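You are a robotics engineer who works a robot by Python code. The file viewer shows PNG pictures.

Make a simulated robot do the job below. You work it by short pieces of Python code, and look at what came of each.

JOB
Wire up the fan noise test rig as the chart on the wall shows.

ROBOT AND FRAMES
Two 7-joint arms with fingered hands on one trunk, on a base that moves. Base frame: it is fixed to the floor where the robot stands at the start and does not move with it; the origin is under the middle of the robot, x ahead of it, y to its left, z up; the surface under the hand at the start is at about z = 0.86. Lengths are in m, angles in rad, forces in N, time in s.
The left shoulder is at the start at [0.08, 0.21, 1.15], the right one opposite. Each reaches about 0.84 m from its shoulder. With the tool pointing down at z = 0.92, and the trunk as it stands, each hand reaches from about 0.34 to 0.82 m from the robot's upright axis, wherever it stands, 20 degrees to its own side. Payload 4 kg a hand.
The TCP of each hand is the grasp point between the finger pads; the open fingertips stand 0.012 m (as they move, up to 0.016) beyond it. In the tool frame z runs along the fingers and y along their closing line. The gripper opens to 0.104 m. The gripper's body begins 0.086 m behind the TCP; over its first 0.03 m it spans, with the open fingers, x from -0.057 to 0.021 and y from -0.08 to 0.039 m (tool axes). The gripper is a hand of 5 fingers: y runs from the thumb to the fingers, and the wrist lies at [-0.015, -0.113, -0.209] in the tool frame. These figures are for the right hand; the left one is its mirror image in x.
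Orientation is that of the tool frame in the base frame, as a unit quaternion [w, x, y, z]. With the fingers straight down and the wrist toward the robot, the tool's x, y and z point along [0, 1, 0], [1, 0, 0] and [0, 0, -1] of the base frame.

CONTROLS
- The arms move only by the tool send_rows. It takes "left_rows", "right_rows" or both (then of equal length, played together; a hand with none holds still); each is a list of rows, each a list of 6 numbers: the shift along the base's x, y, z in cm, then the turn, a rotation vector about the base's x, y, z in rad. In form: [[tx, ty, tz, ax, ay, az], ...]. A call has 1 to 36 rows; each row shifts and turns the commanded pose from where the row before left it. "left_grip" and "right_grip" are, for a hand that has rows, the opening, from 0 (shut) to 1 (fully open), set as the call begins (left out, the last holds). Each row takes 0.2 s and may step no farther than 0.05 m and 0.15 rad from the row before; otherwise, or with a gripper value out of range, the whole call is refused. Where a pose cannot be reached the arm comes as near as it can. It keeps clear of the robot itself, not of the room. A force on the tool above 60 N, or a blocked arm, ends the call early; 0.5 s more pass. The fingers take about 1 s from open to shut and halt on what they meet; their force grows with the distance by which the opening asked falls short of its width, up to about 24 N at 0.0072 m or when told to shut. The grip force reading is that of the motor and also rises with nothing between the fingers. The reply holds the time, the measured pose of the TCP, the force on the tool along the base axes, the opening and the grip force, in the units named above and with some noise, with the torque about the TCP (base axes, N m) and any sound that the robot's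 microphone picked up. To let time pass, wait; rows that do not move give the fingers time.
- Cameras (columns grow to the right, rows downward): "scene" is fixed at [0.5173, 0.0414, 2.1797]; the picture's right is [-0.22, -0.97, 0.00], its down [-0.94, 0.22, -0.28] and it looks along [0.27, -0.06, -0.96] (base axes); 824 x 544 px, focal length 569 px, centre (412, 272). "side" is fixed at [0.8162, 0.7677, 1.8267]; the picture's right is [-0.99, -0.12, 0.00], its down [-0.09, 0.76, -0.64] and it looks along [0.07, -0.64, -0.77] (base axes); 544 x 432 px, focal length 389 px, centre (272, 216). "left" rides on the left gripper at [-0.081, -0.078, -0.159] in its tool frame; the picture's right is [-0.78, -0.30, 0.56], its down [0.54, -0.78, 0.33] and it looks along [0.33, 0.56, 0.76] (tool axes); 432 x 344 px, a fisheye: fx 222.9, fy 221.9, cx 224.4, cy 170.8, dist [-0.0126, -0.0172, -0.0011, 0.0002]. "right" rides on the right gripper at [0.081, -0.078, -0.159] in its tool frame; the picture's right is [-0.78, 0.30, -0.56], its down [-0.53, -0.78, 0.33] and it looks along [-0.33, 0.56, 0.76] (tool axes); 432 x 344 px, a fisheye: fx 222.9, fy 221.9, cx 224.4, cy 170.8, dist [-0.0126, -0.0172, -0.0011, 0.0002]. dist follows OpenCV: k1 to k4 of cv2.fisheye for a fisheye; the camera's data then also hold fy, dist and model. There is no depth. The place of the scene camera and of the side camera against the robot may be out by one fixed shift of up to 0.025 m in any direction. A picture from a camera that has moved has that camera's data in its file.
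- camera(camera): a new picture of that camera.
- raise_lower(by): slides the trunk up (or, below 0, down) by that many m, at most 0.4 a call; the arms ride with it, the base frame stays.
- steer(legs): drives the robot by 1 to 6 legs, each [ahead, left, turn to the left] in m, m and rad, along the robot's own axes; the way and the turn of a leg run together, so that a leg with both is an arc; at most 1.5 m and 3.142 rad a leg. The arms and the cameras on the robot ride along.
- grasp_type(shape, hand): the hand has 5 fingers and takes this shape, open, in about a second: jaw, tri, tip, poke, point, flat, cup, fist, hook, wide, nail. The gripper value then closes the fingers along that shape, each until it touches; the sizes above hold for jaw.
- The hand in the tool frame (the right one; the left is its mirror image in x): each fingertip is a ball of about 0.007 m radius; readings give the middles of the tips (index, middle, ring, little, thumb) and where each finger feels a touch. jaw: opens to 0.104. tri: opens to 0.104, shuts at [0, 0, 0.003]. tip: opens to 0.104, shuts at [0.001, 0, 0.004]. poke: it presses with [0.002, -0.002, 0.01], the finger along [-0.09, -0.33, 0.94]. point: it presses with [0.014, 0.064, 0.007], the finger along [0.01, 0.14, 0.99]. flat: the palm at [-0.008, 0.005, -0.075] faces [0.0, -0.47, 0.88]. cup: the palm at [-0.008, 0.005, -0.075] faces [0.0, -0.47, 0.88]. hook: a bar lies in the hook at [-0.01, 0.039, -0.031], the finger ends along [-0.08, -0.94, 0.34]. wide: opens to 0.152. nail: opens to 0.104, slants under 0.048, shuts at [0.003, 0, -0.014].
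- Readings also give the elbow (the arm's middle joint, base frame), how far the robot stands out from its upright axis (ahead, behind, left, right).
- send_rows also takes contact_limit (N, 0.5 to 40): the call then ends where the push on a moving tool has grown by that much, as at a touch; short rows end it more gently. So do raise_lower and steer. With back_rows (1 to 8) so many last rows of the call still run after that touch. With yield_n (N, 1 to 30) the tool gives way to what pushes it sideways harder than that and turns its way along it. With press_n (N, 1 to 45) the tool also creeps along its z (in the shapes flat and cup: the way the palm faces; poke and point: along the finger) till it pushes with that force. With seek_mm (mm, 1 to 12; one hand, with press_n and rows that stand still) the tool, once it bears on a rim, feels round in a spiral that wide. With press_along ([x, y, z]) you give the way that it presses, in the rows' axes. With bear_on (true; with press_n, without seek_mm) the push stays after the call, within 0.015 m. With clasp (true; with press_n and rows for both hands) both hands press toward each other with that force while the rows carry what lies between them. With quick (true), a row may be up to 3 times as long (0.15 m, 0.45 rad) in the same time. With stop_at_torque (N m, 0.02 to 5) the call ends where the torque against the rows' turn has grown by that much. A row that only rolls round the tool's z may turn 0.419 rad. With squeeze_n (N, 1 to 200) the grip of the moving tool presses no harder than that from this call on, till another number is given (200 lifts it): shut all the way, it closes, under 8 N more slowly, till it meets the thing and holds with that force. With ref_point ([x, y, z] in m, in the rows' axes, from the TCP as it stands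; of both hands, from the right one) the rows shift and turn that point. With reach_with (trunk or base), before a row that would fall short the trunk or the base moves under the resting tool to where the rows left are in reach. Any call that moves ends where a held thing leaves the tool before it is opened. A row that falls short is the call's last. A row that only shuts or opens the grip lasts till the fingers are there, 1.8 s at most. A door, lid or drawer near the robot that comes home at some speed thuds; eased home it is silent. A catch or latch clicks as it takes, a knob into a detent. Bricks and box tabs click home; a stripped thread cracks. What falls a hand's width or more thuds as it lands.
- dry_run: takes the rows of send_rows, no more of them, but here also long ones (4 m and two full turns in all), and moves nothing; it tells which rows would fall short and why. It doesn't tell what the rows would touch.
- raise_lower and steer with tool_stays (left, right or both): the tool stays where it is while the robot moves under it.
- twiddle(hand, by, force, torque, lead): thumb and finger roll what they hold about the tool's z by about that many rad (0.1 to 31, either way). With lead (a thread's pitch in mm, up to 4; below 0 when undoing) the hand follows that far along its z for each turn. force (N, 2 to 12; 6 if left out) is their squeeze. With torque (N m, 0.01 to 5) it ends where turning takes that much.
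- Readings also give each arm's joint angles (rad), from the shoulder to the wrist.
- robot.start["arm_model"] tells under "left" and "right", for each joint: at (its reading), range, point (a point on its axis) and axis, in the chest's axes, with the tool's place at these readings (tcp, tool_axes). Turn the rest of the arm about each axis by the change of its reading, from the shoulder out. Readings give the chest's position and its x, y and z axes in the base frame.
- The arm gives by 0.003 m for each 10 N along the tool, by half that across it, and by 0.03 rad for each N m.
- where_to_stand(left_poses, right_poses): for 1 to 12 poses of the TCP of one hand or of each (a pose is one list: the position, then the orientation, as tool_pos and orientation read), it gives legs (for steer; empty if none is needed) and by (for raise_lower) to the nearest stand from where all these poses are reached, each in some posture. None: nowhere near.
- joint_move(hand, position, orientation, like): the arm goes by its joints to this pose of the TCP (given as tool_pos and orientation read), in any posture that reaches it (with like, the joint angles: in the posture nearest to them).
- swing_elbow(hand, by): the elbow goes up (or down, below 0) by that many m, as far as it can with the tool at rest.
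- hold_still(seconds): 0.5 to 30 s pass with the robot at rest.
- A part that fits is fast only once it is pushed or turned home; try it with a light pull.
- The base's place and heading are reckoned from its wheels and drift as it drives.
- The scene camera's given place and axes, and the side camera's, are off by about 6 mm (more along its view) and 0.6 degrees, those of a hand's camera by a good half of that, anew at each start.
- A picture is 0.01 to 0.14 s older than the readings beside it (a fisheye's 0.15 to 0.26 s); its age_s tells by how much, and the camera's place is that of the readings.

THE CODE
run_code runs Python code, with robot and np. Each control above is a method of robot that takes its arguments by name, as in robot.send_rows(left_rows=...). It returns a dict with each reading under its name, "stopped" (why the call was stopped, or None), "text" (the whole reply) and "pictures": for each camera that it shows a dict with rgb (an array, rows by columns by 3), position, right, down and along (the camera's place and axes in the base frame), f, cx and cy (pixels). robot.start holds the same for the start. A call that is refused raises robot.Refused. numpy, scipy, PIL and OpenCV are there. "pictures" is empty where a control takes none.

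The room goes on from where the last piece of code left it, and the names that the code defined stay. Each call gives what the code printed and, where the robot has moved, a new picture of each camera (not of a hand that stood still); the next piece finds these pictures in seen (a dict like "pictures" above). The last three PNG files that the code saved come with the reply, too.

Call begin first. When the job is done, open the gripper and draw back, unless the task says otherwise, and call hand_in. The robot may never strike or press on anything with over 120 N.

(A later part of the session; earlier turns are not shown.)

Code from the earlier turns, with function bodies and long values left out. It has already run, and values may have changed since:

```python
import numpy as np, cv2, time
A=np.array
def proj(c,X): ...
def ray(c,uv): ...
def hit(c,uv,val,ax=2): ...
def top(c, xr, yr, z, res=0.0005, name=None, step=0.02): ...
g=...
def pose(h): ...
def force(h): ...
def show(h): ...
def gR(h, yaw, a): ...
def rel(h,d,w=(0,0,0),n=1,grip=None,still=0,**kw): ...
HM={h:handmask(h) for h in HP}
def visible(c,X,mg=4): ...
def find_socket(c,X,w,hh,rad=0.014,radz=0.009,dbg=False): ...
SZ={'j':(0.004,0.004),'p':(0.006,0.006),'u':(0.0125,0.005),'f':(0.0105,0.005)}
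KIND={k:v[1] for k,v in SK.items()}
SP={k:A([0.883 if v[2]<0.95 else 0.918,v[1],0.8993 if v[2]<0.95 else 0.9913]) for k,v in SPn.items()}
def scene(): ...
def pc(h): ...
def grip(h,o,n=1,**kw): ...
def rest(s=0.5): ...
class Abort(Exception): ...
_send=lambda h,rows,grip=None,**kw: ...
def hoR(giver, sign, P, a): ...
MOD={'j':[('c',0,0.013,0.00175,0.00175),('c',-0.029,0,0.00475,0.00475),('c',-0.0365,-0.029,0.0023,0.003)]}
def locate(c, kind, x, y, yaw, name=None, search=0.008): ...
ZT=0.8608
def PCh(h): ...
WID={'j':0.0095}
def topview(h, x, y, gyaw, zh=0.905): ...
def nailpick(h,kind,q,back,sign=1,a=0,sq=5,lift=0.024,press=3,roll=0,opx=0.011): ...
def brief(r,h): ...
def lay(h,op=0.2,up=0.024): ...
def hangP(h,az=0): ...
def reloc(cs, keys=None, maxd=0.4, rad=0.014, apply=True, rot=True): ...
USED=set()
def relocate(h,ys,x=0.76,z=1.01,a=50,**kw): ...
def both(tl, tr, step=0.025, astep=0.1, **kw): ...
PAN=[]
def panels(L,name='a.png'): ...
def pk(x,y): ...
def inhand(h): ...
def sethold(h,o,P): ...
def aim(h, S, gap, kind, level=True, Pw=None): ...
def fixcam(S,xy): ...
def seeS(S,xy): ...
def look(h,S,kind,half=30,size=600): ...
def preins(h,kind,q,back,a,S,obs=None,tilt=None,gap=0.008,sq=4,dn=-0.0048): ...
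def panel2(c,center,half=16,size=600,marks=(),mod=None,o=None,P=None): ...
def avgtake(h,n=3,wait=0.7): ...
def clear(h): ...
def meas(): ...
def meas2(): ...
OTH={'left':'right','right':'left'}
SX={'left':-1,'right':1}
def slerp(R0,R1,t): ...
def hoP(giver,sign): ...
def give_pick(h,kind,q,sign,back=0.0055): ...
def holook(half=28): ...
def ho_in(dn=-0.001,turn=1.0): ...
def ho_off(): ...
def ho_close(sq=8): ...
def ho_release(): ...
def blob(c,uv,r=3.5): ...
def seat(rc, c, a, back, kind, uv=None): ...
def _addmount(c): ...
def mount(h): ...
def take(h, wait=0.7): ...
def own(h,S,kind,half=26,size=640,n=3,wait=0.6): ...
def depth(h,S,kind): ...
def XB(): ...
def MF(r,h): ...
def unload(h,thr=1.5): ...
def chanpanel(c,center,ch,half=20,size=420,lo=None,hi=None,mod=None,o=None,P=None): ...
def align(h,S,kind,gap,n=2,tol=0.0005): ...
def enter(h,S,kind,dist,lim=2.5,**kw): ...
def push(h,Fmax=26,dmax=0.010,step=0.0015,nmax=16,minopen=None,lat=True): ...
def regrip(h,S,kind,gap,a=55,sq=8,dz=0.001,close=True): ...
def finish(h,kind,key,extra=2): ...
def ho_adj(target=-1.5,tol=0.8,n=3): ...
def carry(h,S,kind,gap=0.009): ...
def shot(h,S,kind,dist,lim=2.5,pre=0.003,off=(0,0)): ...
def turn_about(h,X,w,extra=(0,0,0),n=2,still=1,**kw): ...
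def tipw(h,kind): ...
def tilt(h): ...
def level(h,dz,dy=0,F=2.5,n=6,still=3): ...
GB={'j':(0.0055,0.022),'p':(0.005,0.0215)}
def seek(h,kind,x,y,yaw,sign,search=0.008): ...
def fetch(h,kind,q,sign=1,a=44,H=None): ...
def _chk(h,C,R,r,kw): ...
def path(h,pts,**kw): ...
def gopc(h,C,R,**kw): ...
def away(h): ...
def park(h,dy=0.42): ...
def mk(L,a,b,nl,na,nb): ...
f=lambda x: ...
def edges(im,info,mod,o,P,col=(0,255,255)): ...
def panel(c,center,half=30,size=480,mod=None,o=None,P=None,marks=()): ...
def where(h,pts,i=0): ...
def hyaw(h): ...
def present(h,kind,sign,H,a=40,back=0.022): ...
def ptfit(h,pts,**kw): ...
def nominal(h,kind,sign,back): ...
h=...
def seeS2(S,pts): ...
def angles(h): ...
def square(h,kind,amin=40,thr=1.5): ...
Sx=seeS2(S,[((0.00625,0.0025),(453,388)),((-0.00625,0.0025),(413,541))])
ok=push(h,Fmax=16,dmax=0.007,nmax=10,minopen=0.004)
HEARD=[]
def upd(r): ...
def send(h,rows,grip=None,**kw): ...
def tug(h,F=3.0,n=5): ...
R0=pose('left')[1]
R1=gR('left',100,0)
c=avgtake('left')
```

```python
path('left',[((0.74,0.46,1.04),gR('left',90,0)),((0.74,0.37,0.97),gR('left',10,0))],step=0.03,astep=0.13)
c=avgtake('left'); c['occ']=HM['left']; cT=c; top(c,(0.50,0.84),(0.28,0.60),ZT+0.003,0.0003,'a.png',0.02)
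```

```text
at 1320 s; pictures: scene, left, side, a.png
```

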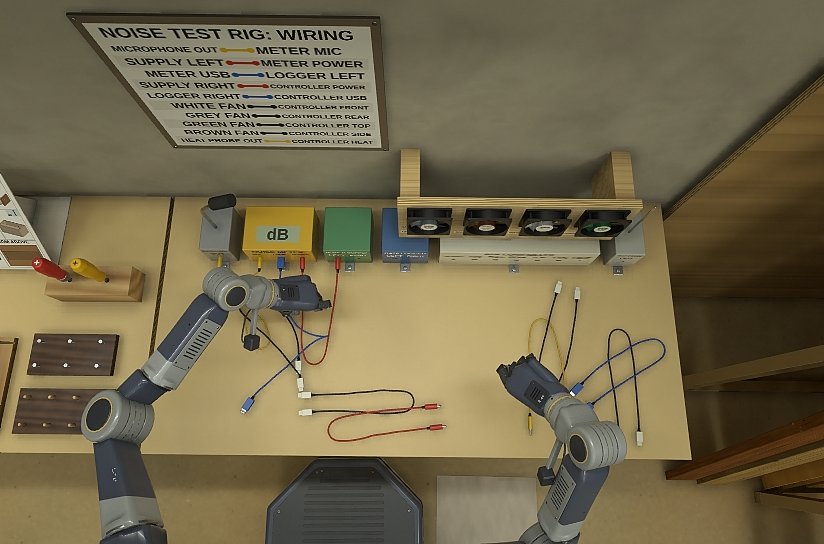

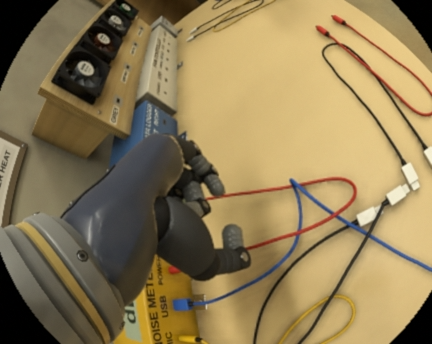

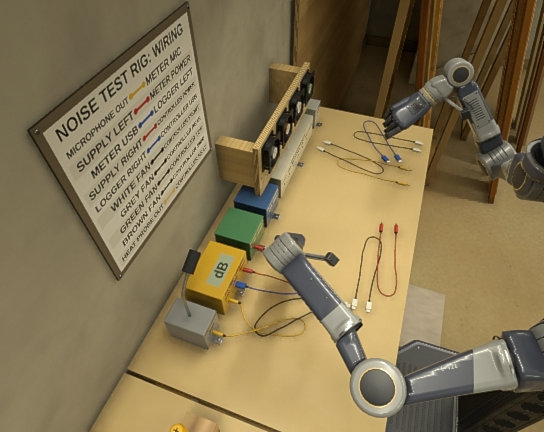

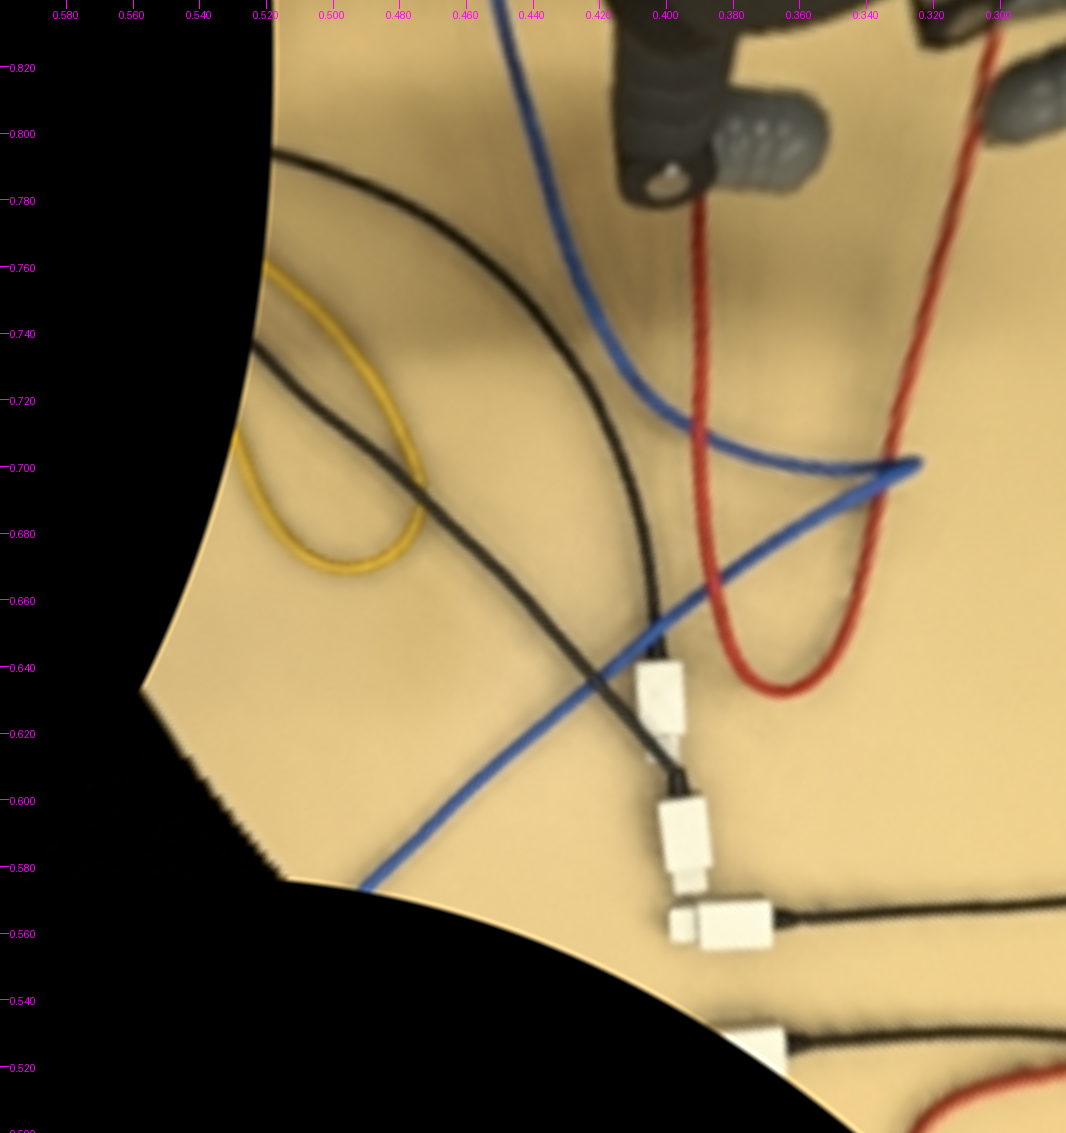

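```python
c=topview('left',0.58,0.385,5,zh=0.89); c=avgtake('left',wait=0); c['occ']=HM['left']; cF1=c
top(c,(0.51,0.655),(0.34,0.43),ZT+0.007,0.00015,'b.png',0.01)
gopc('left',(0.64,0.35,0.93),gR('left',5,25)); gopc('left',(0.66,0.35,0.915),gR('left',5,50),step=0.02)
c=avgtake('left',n=4); cF2=c; print(c['position'])
panels([panel(c,A([0.578,0.39,ZT+0.004]),36,600),panel(c,A([0.527,0.38,ZT+0.004]),36,600)])
```

```text
[0.4915 0.4127 0.9492]
at 1326 s; pictures: scene, left, side, b.png, a.png
```

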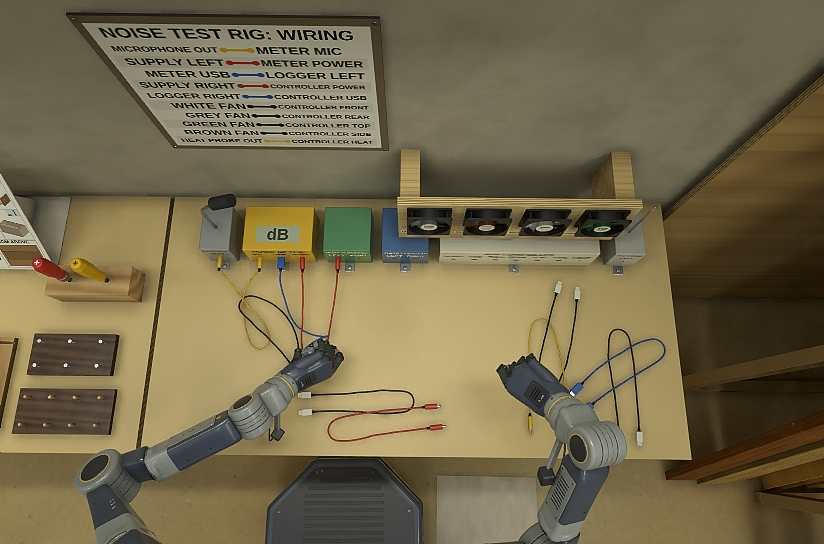

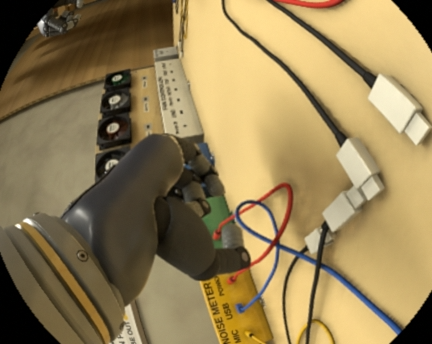

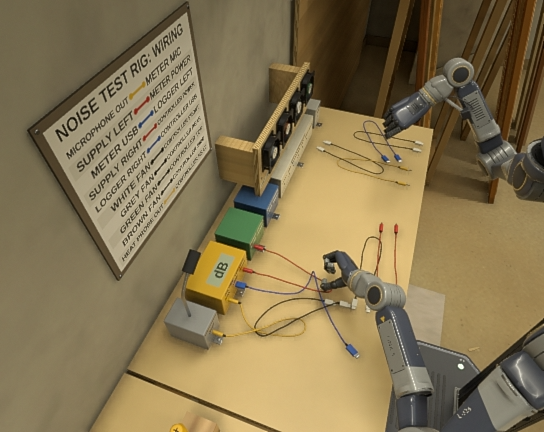

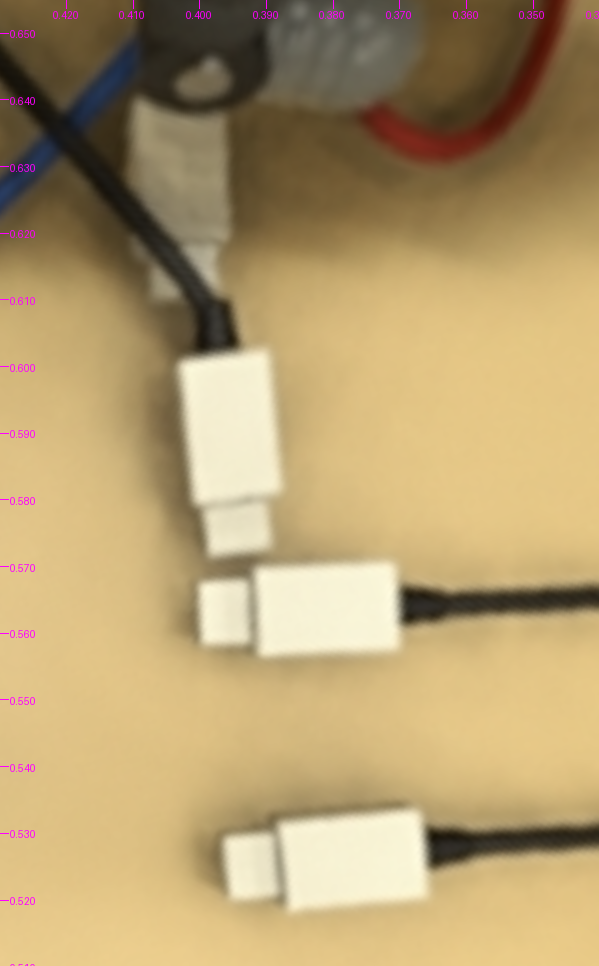

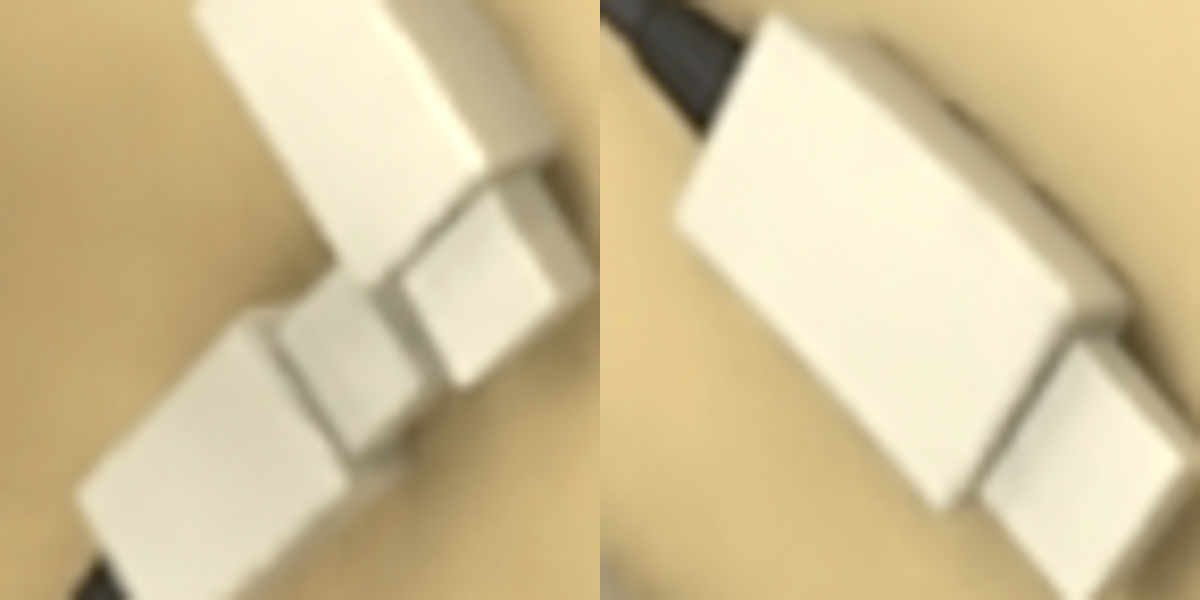

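```python
def edgeh(ptop,pbot):
    c,u1=pk(*ptop); c,u0=pk(*pbot); X0=hit(c,u0,ZT); d=ray(c,u1); t=(X0-c['position'])[:2]@d[:2]/(d[:2]@d[:2]); return (c['position']+t*d)[2]-ZT
print(edgeh((484,163),(555,140)),edgeh((1070,298),(1130,305)),edgeh((775,14),(868,35)))
MOD['f']=mk(0.0215,0.0066,0.004,0.008,0.005,0.00225); WID['f']=0.0132; GB['f']=(0.003,0.019)
q0=locate(cF1,'f',0.526,0.387,94,search=0); q1=locate(cF1,'f',0.58,0.3943,-174,'b.png',search=0)
gopc('left',(0.63,0.37,0.93),gR('left',5,10))
nailpick('left','f',q1,0.011,sign=1,lift=0.02,opx=0.010); grip('left',0,2,squeeze_n=8)
path('left',[((0.60,0.43,0.915),gR('left',5,0)),((0.60,0.54,0.915),gR('left',-10,0)),((0.645,0.635,0.90),gR('left',-25,0))],step=0.016)
lay('left',op=0.24)
c=topview('left',0.62,0.52,10,zh=1.0); top(c,(0.48,0.84),(0.30,0.70),ZT+0.003,0.0005,'a.png',0.02)
```

```text
0.007166612986407084 0.00808618779944581 0.009505748574955564
plug front [0.5255 0.388 ] yaw 94.8 cost 283
plug front [0.5805 0.3944] yaw -173.4 cost 300
  tipz 0.8669 0.8687 open 0.0238 gf 0.1 F [ 0.9 -1.4  3.4] touch i[-6.  15.2 -6.6]
  tipz 0.8674 0.8690 open 0.0103 gf 5.4 F [0.9 0.3 1.8] touch i[ -5.    9.1 -12.3] t[ -3.   -8.1 -15. ]
  tipz 0.8854 0.8877 open 0.0097 gf 5.2 F [ 0.5 -0.4 -0.4] touch i[ -4.2   6.  -13.7] t[ -2.9  -8.3 -15.3]
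lay at [0.6449 0.6329 0.8673] True
at 1354 s; pictures: scene, left, side, b.png, a.png
```

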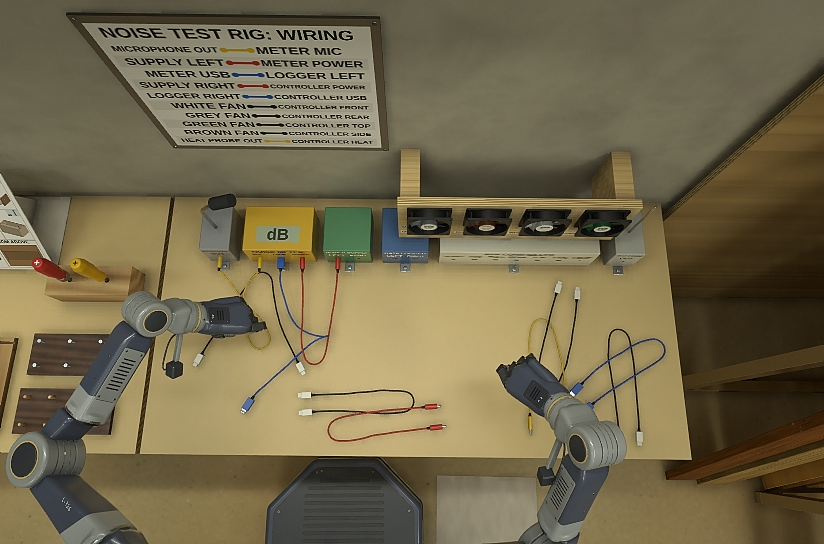

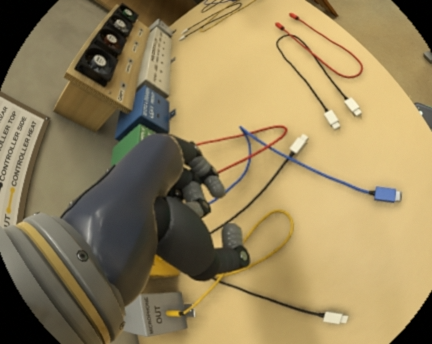

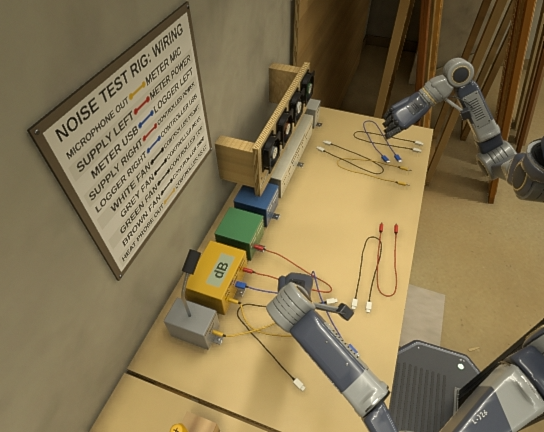

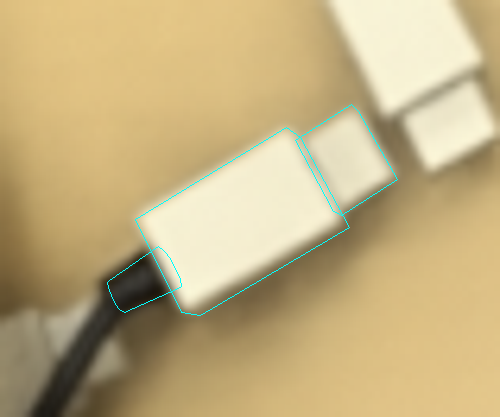

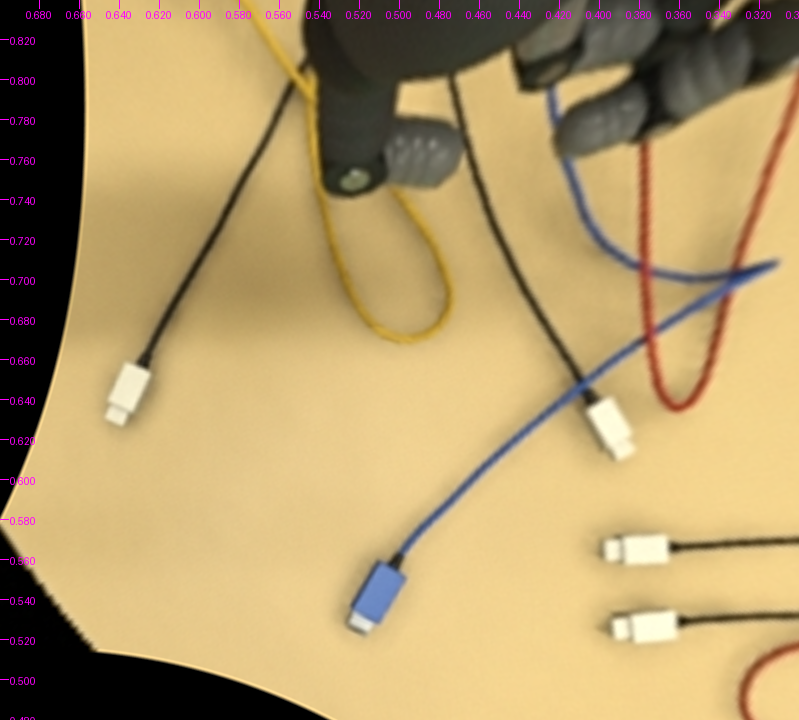

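```python
q=seek('left','u',0.531,0.517,152,1,search=0.006)
give_pick('left','u',q,1,back=0.005)
path('left',[((0.505,0.60,0.885),gR('left',-30,0)),((0.495,0.655,0.885),gR('left',-30,0))],step=0.01)
brief(g.st,'left'); c=take('left')
top(scene(),(0.45,0.92),(0.25,0.75),ZT,0.0007,'a.png',0.05)
```

```text
plug front [0.5332 0.5205] yaw 148.3 cost 277
  tipz 0.8673 0.8687 open 0.0259 gf 0.0 F [-0.3 -0.5  1.9] touch i[-6.6 15.5 -7.1]
  tipz 0.8671 0.8680 open 0.0121 gf 5.5 F [-0.1 -0.   2.9] touch i[-3.8 10.9 -9.6] t[ -3.7  -9.  -14.1]
  tipz 0.8887 0.8904 open 0.0112 gf 5.1 F [-0.8  0.5  0.5] touch i[ -3.9   6.6 -12.3] t[ -1.7  -9.5 -14.1]
  tipz 0.8837 0.8851 open 0.0103 gf 8.1 F [-0.3 -1.   1.2] touch i[ -1.5   6.3 -10.1] t[ -0.8  -8.8 -11.8]
at 1373 s; pictures: scene, left, side, b.png, a.png
```

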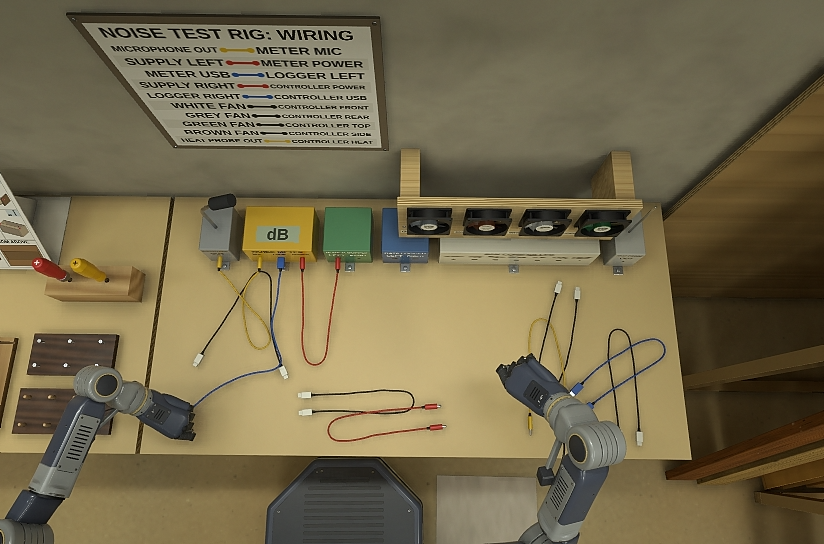

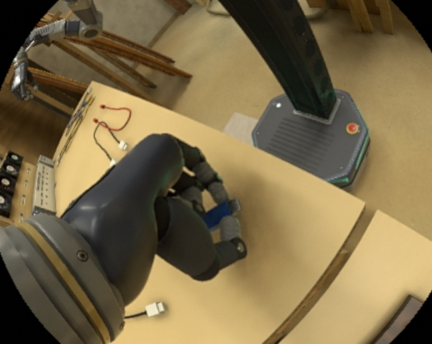

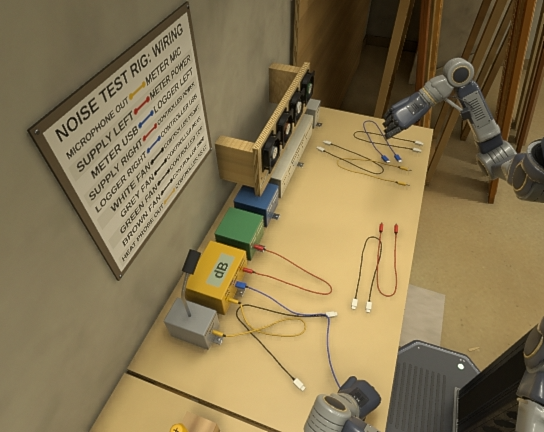

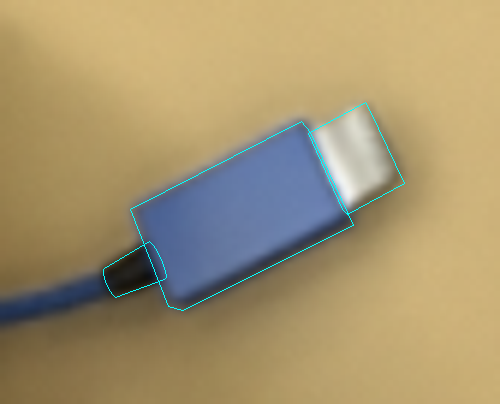

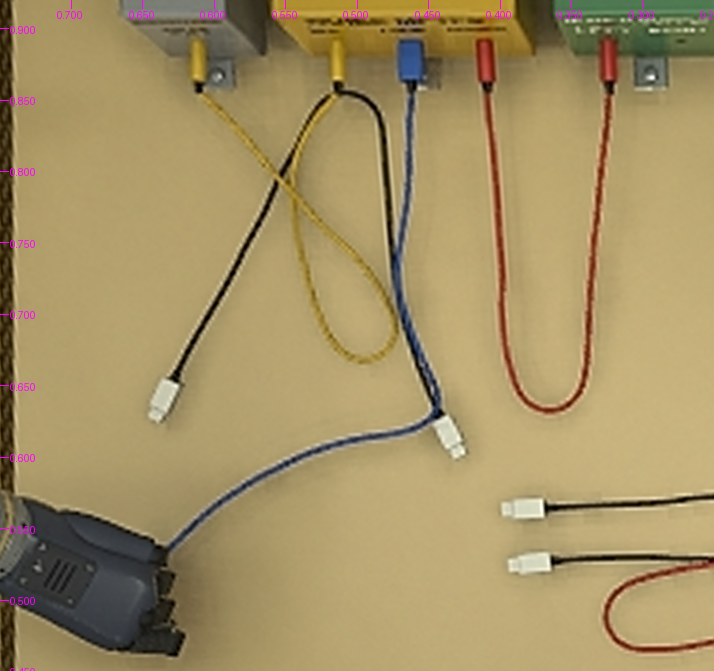

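```python
path('left',[((0.51,0.58,0.92),gR('left',0,0)),((0.54,0.50,0.94),gR('left',40,0))],step=0.016)
def present(h,kind,sign,H,a=40,back=0.022):
    rc=OTH[h]; P=hoP(h,sign); RG,RR=hoR(h,sign,P,a); C0=pc(h); R0=pose(h)[1]; H=A(H)
    m=C0*0.6+H*0.4; m[2]=max(0.965,m[2]); y=hyaw(h)*-SX[h]
    R1=R0 if (sign<0 or y>40) else gR(h,-SX[h]*45,0)
    path(h,[(A([C0[0],C0[1],max(0.915,C0[2]+0.005)]),slerp(R0,R1,0.2)),(m,slerp(R1,RG,0.12)),(H-[0,0,0.01],slerp(R1,RG,0.5)),(H,RG)],step=0.016,astep=0.1)
    brief(g.st,h)
    o,Pp=inhand(h); n=P[:,2]; C=o-back*P[:,0]
    gopc(rc,C+0.12*n,RR,grip=(WID[kind]+0.012)/0.104,step=0.03); gopc(rc,C+0.035*n,RR,step=0.02)
    g.ho=dict(h=h,rc=rc,kind=kind,a=a,back=back,RR=RR); holook()
def corners(kind):
    L,a,b=-MOD[kind][1][1],MOD[kind][1][3],MOD[kind][1][4]; nl,na,nb=MOD[kind][0][2:5]
    D={}
    for x,xs in (('r',-L),('f',0)):
        for y,ys in (('+',a),('-',-a)):
            for z,zs in (('t',b),('b',-b)): D[x+y+z]=(xs,ys,zs)
    for y,ys in (('+',na),('-',-na)):
        for z,zs in (('t',nb),('b',-nb),('m',0)): D['n'+y+z]=(nl,ys,zs)
    D['blob']=(-L-0.0015,0,0); return D
def cf(h,kind,pts,**kw):
    D=corners(kind); kw.setdefault('sr',5); ptfit(h,[(D[k],xy) for k,xy in pts],**kw)
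def wh(h,kind,keys,i):
    c,box,s=PAN[i]; o,P=inhand(h); D=corners(kind)
    print(i,{k:tuple(((proj(c,o+P@A(D[k]))-box[:2]+0.5)*s+[i*g.psize,0]).round().astype(int).tolist()) for k in keys})
present('left','u',1,(0.68,0.32,1.03),a=45,back=0.0225)
wh('left','u',['r-t','r+t','f-t','f+t','r-b','blob'],0); wh('left','u',['f+t','r+t','f-b','n+m'],1)
```

```text
low elbow [0.3853 0.67   0.9882]
  tipz 1.0222 1.0425 open 0.0106 gf 7.6 F [ 0.5 -0.2 -0.6] touch i[ -0.8   5.9 -12.6] t[ -2.4  -9.1 -14.1]
low elbow [0.2827 0.0636 0.9316]
low elbow [0.2632 0.0964 0.9218]
0 {'r-t': (255, 288), 'r+t': (321, 145), 'f-t': (339, 435), 'f+t': (395, 302), 'r-b': (173, 269), 'blob': (242, 197)}
1 {'f+t': (1033, 298), 'r+t': (780, 440), 'f-b': (921, 119), 'n+m': (1092, 218)}
at 1388 s; pictures: scene, right, left, side, a.png
```

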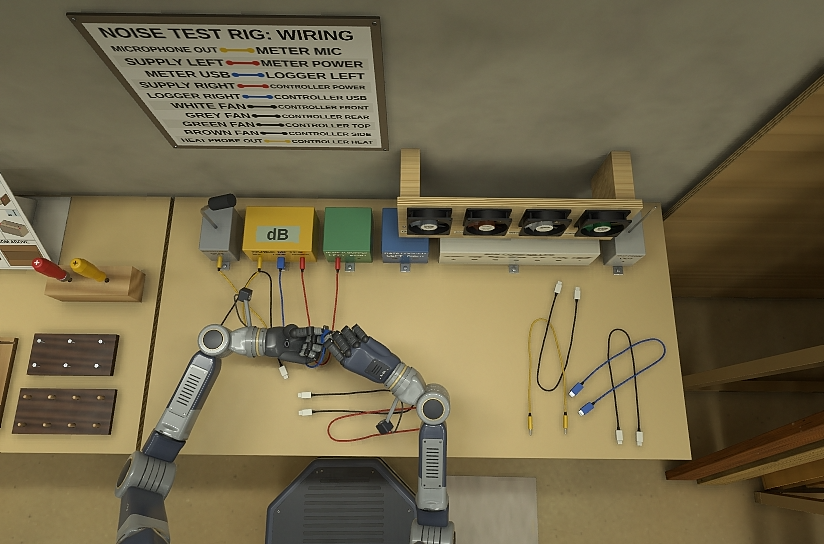

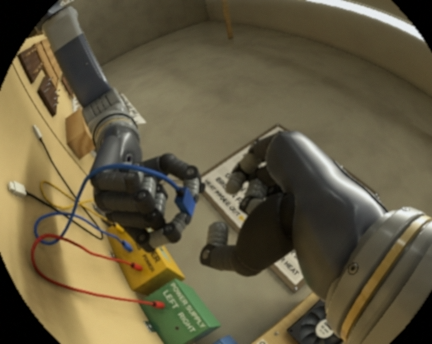

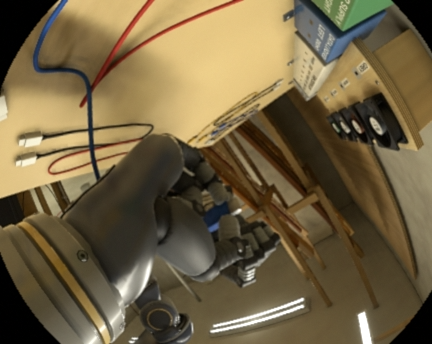

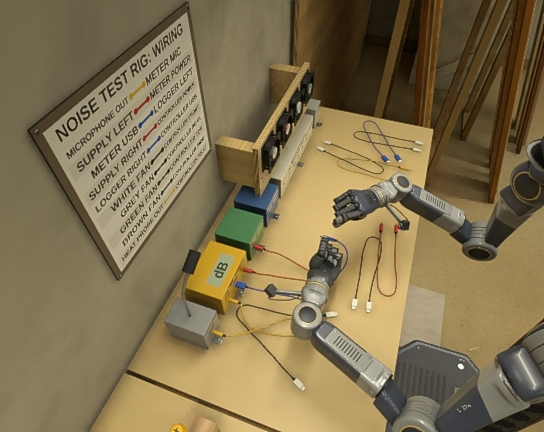

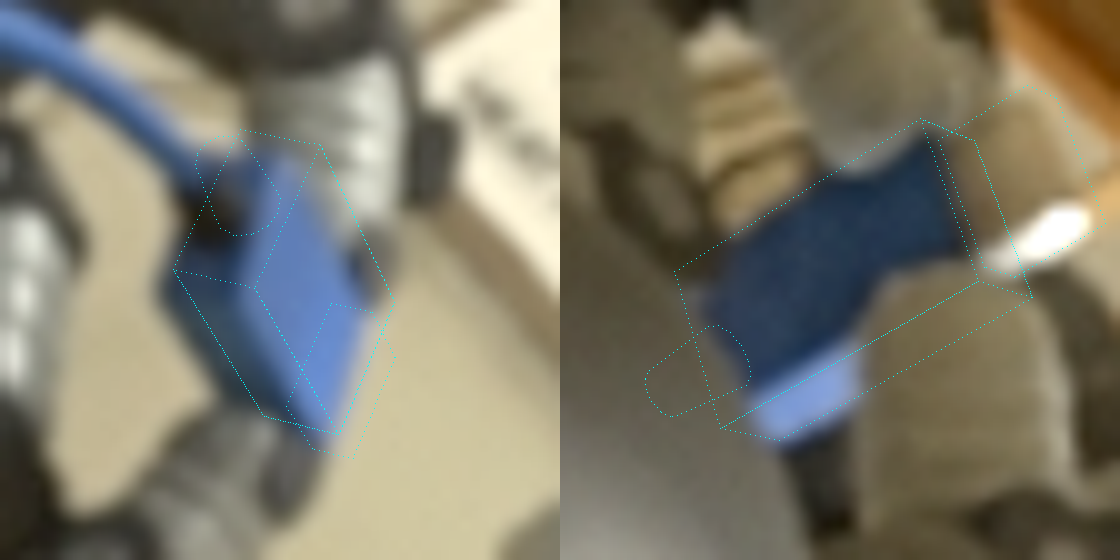

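```python
cf('left','u',[('r-t',(240,305)),('r+t',(298,160)),('f-t',(322,450)),('f+t',(368,310)),('r-b',(160,288)),('blob',(218,213)),('r+t',(780,440)),('f-b',(915,130)),('n+m',(1080,220))])
def ho_adj(target=-1.5,tol=0.9,n=3):
    h,rc,kind=g.ho['h'],g.ho['rc'],g.ho['kind']
    for i in range(n+1):
        s,uv=seat(rc,g.ho['cams'][0],g.ho['a'],g.ho['back'],kind); P=inhand(h)[1]; print('seat',s,uv,ho_off(),force(rc).round(1))
        em=s[0]+2.0*SX[rc]; en=s[1]-target
        if abs(en)<tol+0.15*i and abs(em)<1.8: return True
        if abs(en)>5 or abs(em)>5 or i==n: return False
        rel(rc,(0.8*en*P[:,2]+0.8*em*P[:,1]*(abs(em)>1))/1e3,n=1); holook()
def ho_in(dn=-0.001,turn=1.0):
    h,rc=g.ho['h'],g.ho['rc']; o,P=inhand(h); RR=slerp(g.ho['RR'],P@gR(rc,0,g.ho['a']),turn); g.ho['RR']=RR
    C=o-g.ho['back']*P[:,0]-dn*P[:,2]-RR@A([0,-0.0015,0])
    d=np.linalg.norm(C-pc(rc))
    if d>0.015: gopc(rc,C+0.014*P[:,2],RR,step=0.012); rest(0.5)
    gopc(rc,C,RR,step=0.005); holook()
ho_in(dn=0.0); ok=ho_adj(target=-0.3); print(ok)
if ok:
    ho_close(16); ho_release()
    gopc('left',pc('left')+[-0.10,0.14,0.07],pose('left')[1],step=0.04)
    h='right'; S=SP['lL']; co=carry(h,S,'u',gap=0.008); wh(h,'u',['r-t','r+t','f-t','f+t','r-b','blob','n-t'],0)
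```

```text
pt fit shift [ 0.3 -0.4 -1.6] pitch,yaw,roll [1.4 2.6 0.5] res px [ 0.  -0.2  0.7 -0.4  0.2 -1.5  1.1 -0.9 -0.1 -0.5  0.9 -0.3 -1.1 -1.6 -0.2 -2.   0.1 -0.3]
low elbow [0.2675 0.0973 0.9225]
low elbow [0.265  0.0977 0.9212]
seat [-1.4 -0.1] [224.1 204. ] [ 0.5 -1.  -0.9] [-0.3 -0.2 -0.3]
True
  tipz 1.0433 1.0225 open 0.0095 gf 16.3 F [-1.8 -2.1 -0.5] touch i[  0.9   6.1 -10.3] t[  0.1 -10.4  -7.6]
  tipz 1.0239 1.0427 open 0.0100 gf 8.3 F [0.2 2.  1.5] touch i[ -2.5   7.1 -13.2] t[ -2.8  -8.7 -14.5]
  tipz 1.0434 1.0226 open 0.0096 gf 16.4 F [-0.8  0.1  0.4] touch i[ 0.2  5.4 -9.8] t[ 0.9 -9.9 -9.3]
low elbow [0.2832 0.7176 0.9686]
tip-socket mm [-8.1 -0.  -2.2]
  tipz 0.8960 0.8975 open 0.0097 gf 15.8 F [ 0.6  0.5 -0.1] touch i[ 0.5  7.4 -9.6] t[-0.2 -9.7 -9.3]
0 {'r-t': (305, 311), 'r+t': (372, 113), 'f-t': (360, 480), 'f+t': (418, 300), 'r-b': (186, 286), 'blob': (277, 187), 'n-t': (359, 503)}
at 1403 s; pictures: scene, right, left, side, a.png
```

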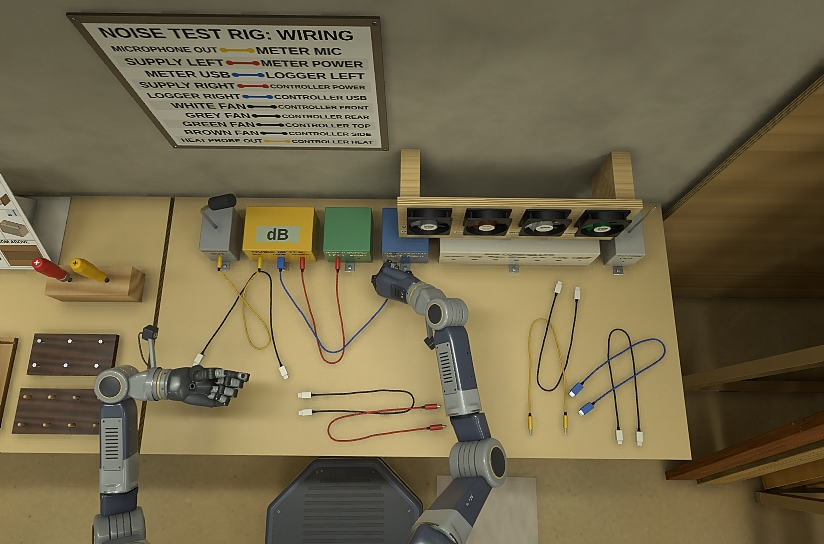

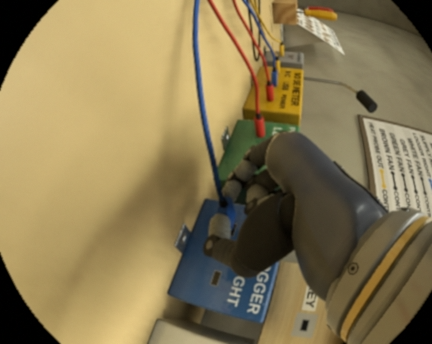

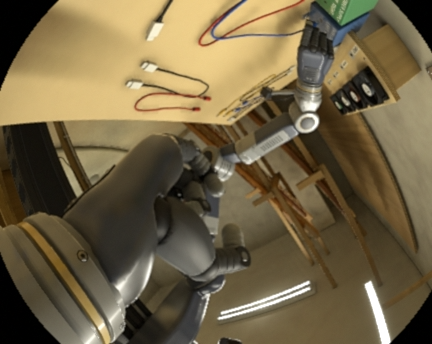

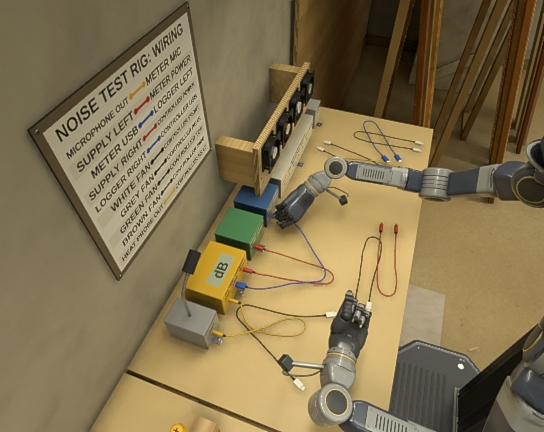

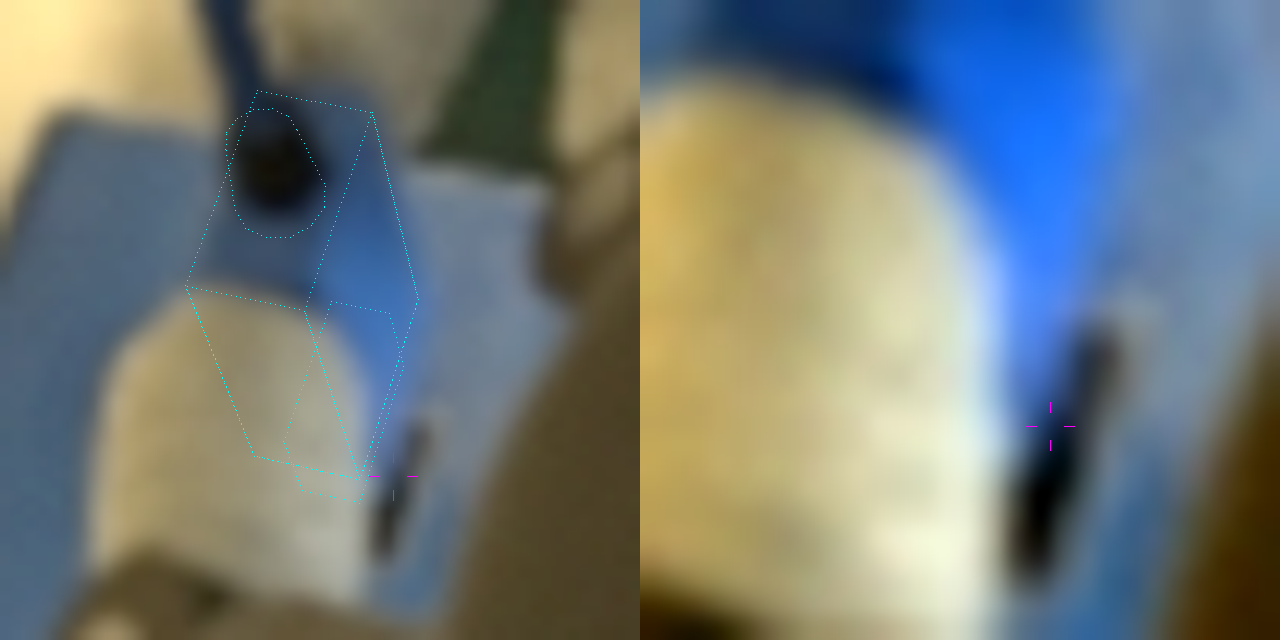

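```python
Sx=seeS2(S,[((0.00625,0.0025),(436,418)),((-0.00625,0.0025),(393,568))])
Y,s=find_socket(co,SP['lR'],*SZ['u'],rad=0.006); print('neighbour off',(Y-SP['lR'])*1e3,s)
cf(h,'u',[('r-t',(315,300)),('r+t',(378,100)),('f+t',(432,290)),('f-t',(379,475)),('blob',(277,175))],sr=3,sp=(0.0012,0.0015,0.0015))
print(angles(h))
r=shot(h,Sx,'u',0.008,lim=3); print((pc(h)-Sx)*1e3)
co=own(h,Sx,'u')
```

```text
socket seen off by [[0.0, -0.6, -0.6], [0.0, -1.3, -0.3]]
neighbour off [ 0.     -0.5764 -0.5644] 0.3705446428901927
pt fit shift [-0.3  0.6  0.4] pitch,yaw,roll [-1.8 -0.1 -1.1] res px [-0.2 -0.1 -0.2  0.   0.   0.1 -0.  -0.2  0.4  0.1]
[ 1.9  0.1 -1. ]
offset [-8.4  1.5 -0.3]
depth [ 0.6 -0.   0.7] F [-1.5 -1.3  0.3] touch
[-31.0818   1.3296   0.187 ]
tip-socket mm [0.5 0.1 0.7]
at 1407 s; pictures: scene, right, side, a.png
```

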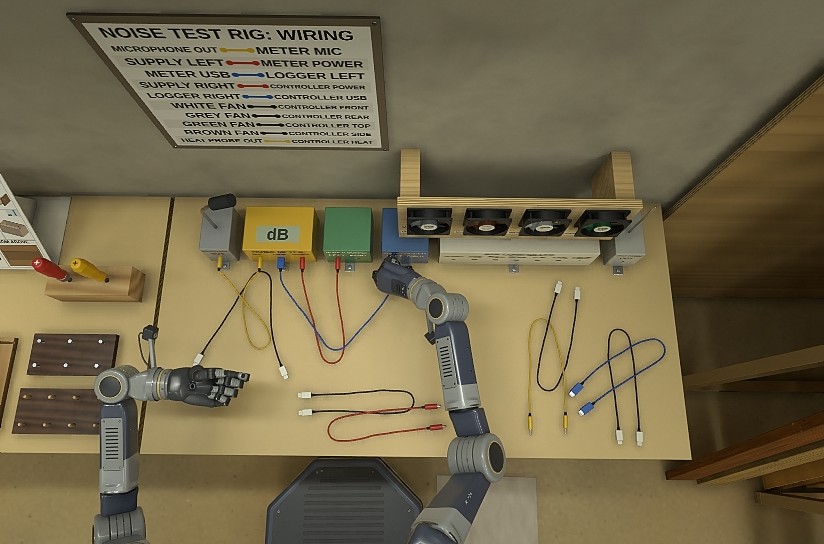

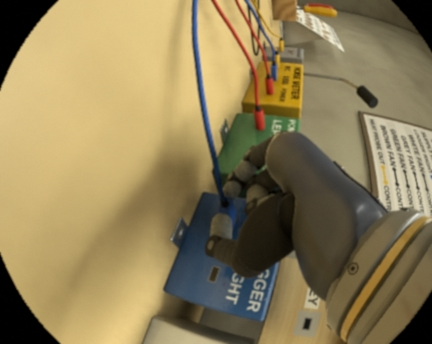

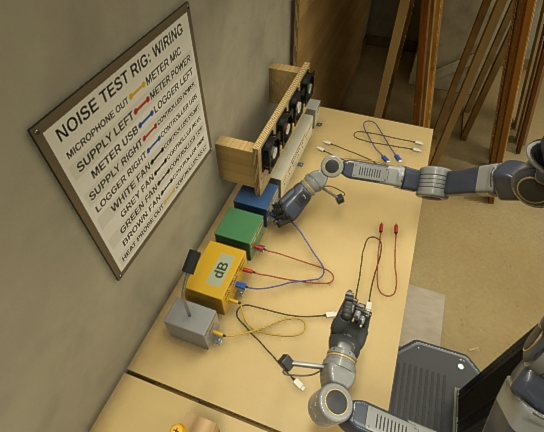

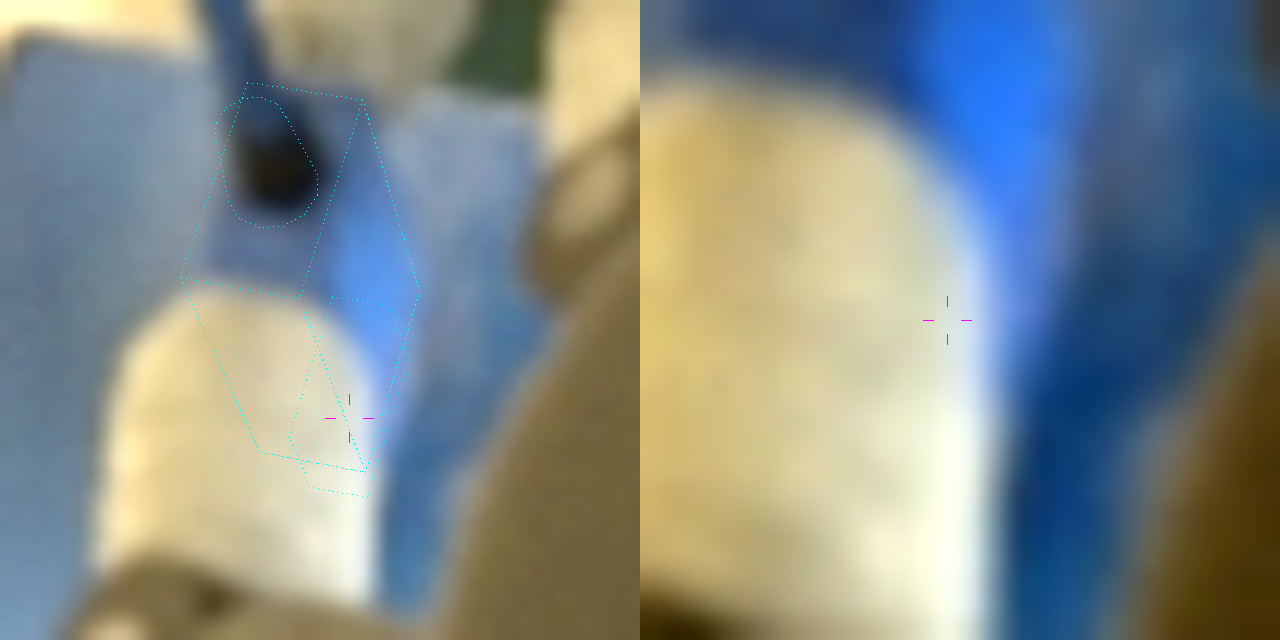

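```python
def sockvia(c,key,refs=None,maxd=0.17):
    # place of socket `key` from free neighbours seen in picture c
    ds=[];ws=[]
    for k,X in SP.items():
        if k==key or k in USED or (refs and k not in refs) or (k=='heat' and not g.heat_ok): continue
        d=np.linalg.norm(X-SP[key])
        if d<maxd and visible(c,X,9):
            Y,s=find_socket(c,X,*SZ[KIND[k]],rad=0.006,radz=0.005)
            if s>0.2: ds.append(Y-X); ws.append(1/d**2)
    if not ds: return None
    return SP[key]+np.average(ds,0,ws)
def peck(h,key,kind,offs,face=None,Sx=None,bias=(0,0,0),lim=2.5,back=0.003,gain=1.8,refs=None):
    log=[]
    for oy,oz in offs:
        if depth(h,SP[key],kind)[0]>-2: rel(h,[-back-0.001,0,0],n=2); rel(h,[0.001,0,0],n=1)
        c=take(h,0.6); S1=sockvia(c,key,refs); S1=Sx if S1 is None else S1+A(bias)
        d=depth(h,S1,kind); rel(h,[0,(oy-d[1])/1e3,(oz-d[2])/1e3],n=1,still=1)
        r=rel(h,[-d[0]/1e3+0.007,0,0],n=5,contact_limit=lim); st=r['stopped']
        c=take(h,0.6); S2=sockvia(c,key,refs); S2=Sx if S2 is None else S2+A(bias); e=depth(h,S2,kind)
        print('peck',(oy,oz),'from',d,'->',e,'F',force(h).round(1),'touch' if st else 'free','open %.4f'%g.st[h+'_opening'], 'L' if (g.st.get(h+'_touch') or [None]*5)[3] is not None else '')
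        log.append(e); f0=face if face is not None else (np.median([x[0] for x in log[:-1]]) if len(log)>1 else 1.0)
        if e[0]>f0+gain: return True,S2
    return False,S2
S1=sockvia(co,'lL'); print(depth(h,S1,'u'))
ok,Sx=peck(h,'lL','u',[(0,-1.0),(0,-2.0),(0,0),(1.0,-1.0),(-1.0,-1.0)],face=0.7); print(ok)
co=own(h,Sx,'u')
```

```text
[ 0.5 -0.6  0.4]
peck (0, -1.0) from [-0.8  0.5  0.5] -> [ 2.6 -0.1 -0.6] F [-1.8 -0.9  0.8] touch open 0.0091 
True
tip-socket mm [ 2.4 -0.3 -0.6]
at 1413 s; pictures: scene, side, a.png
```

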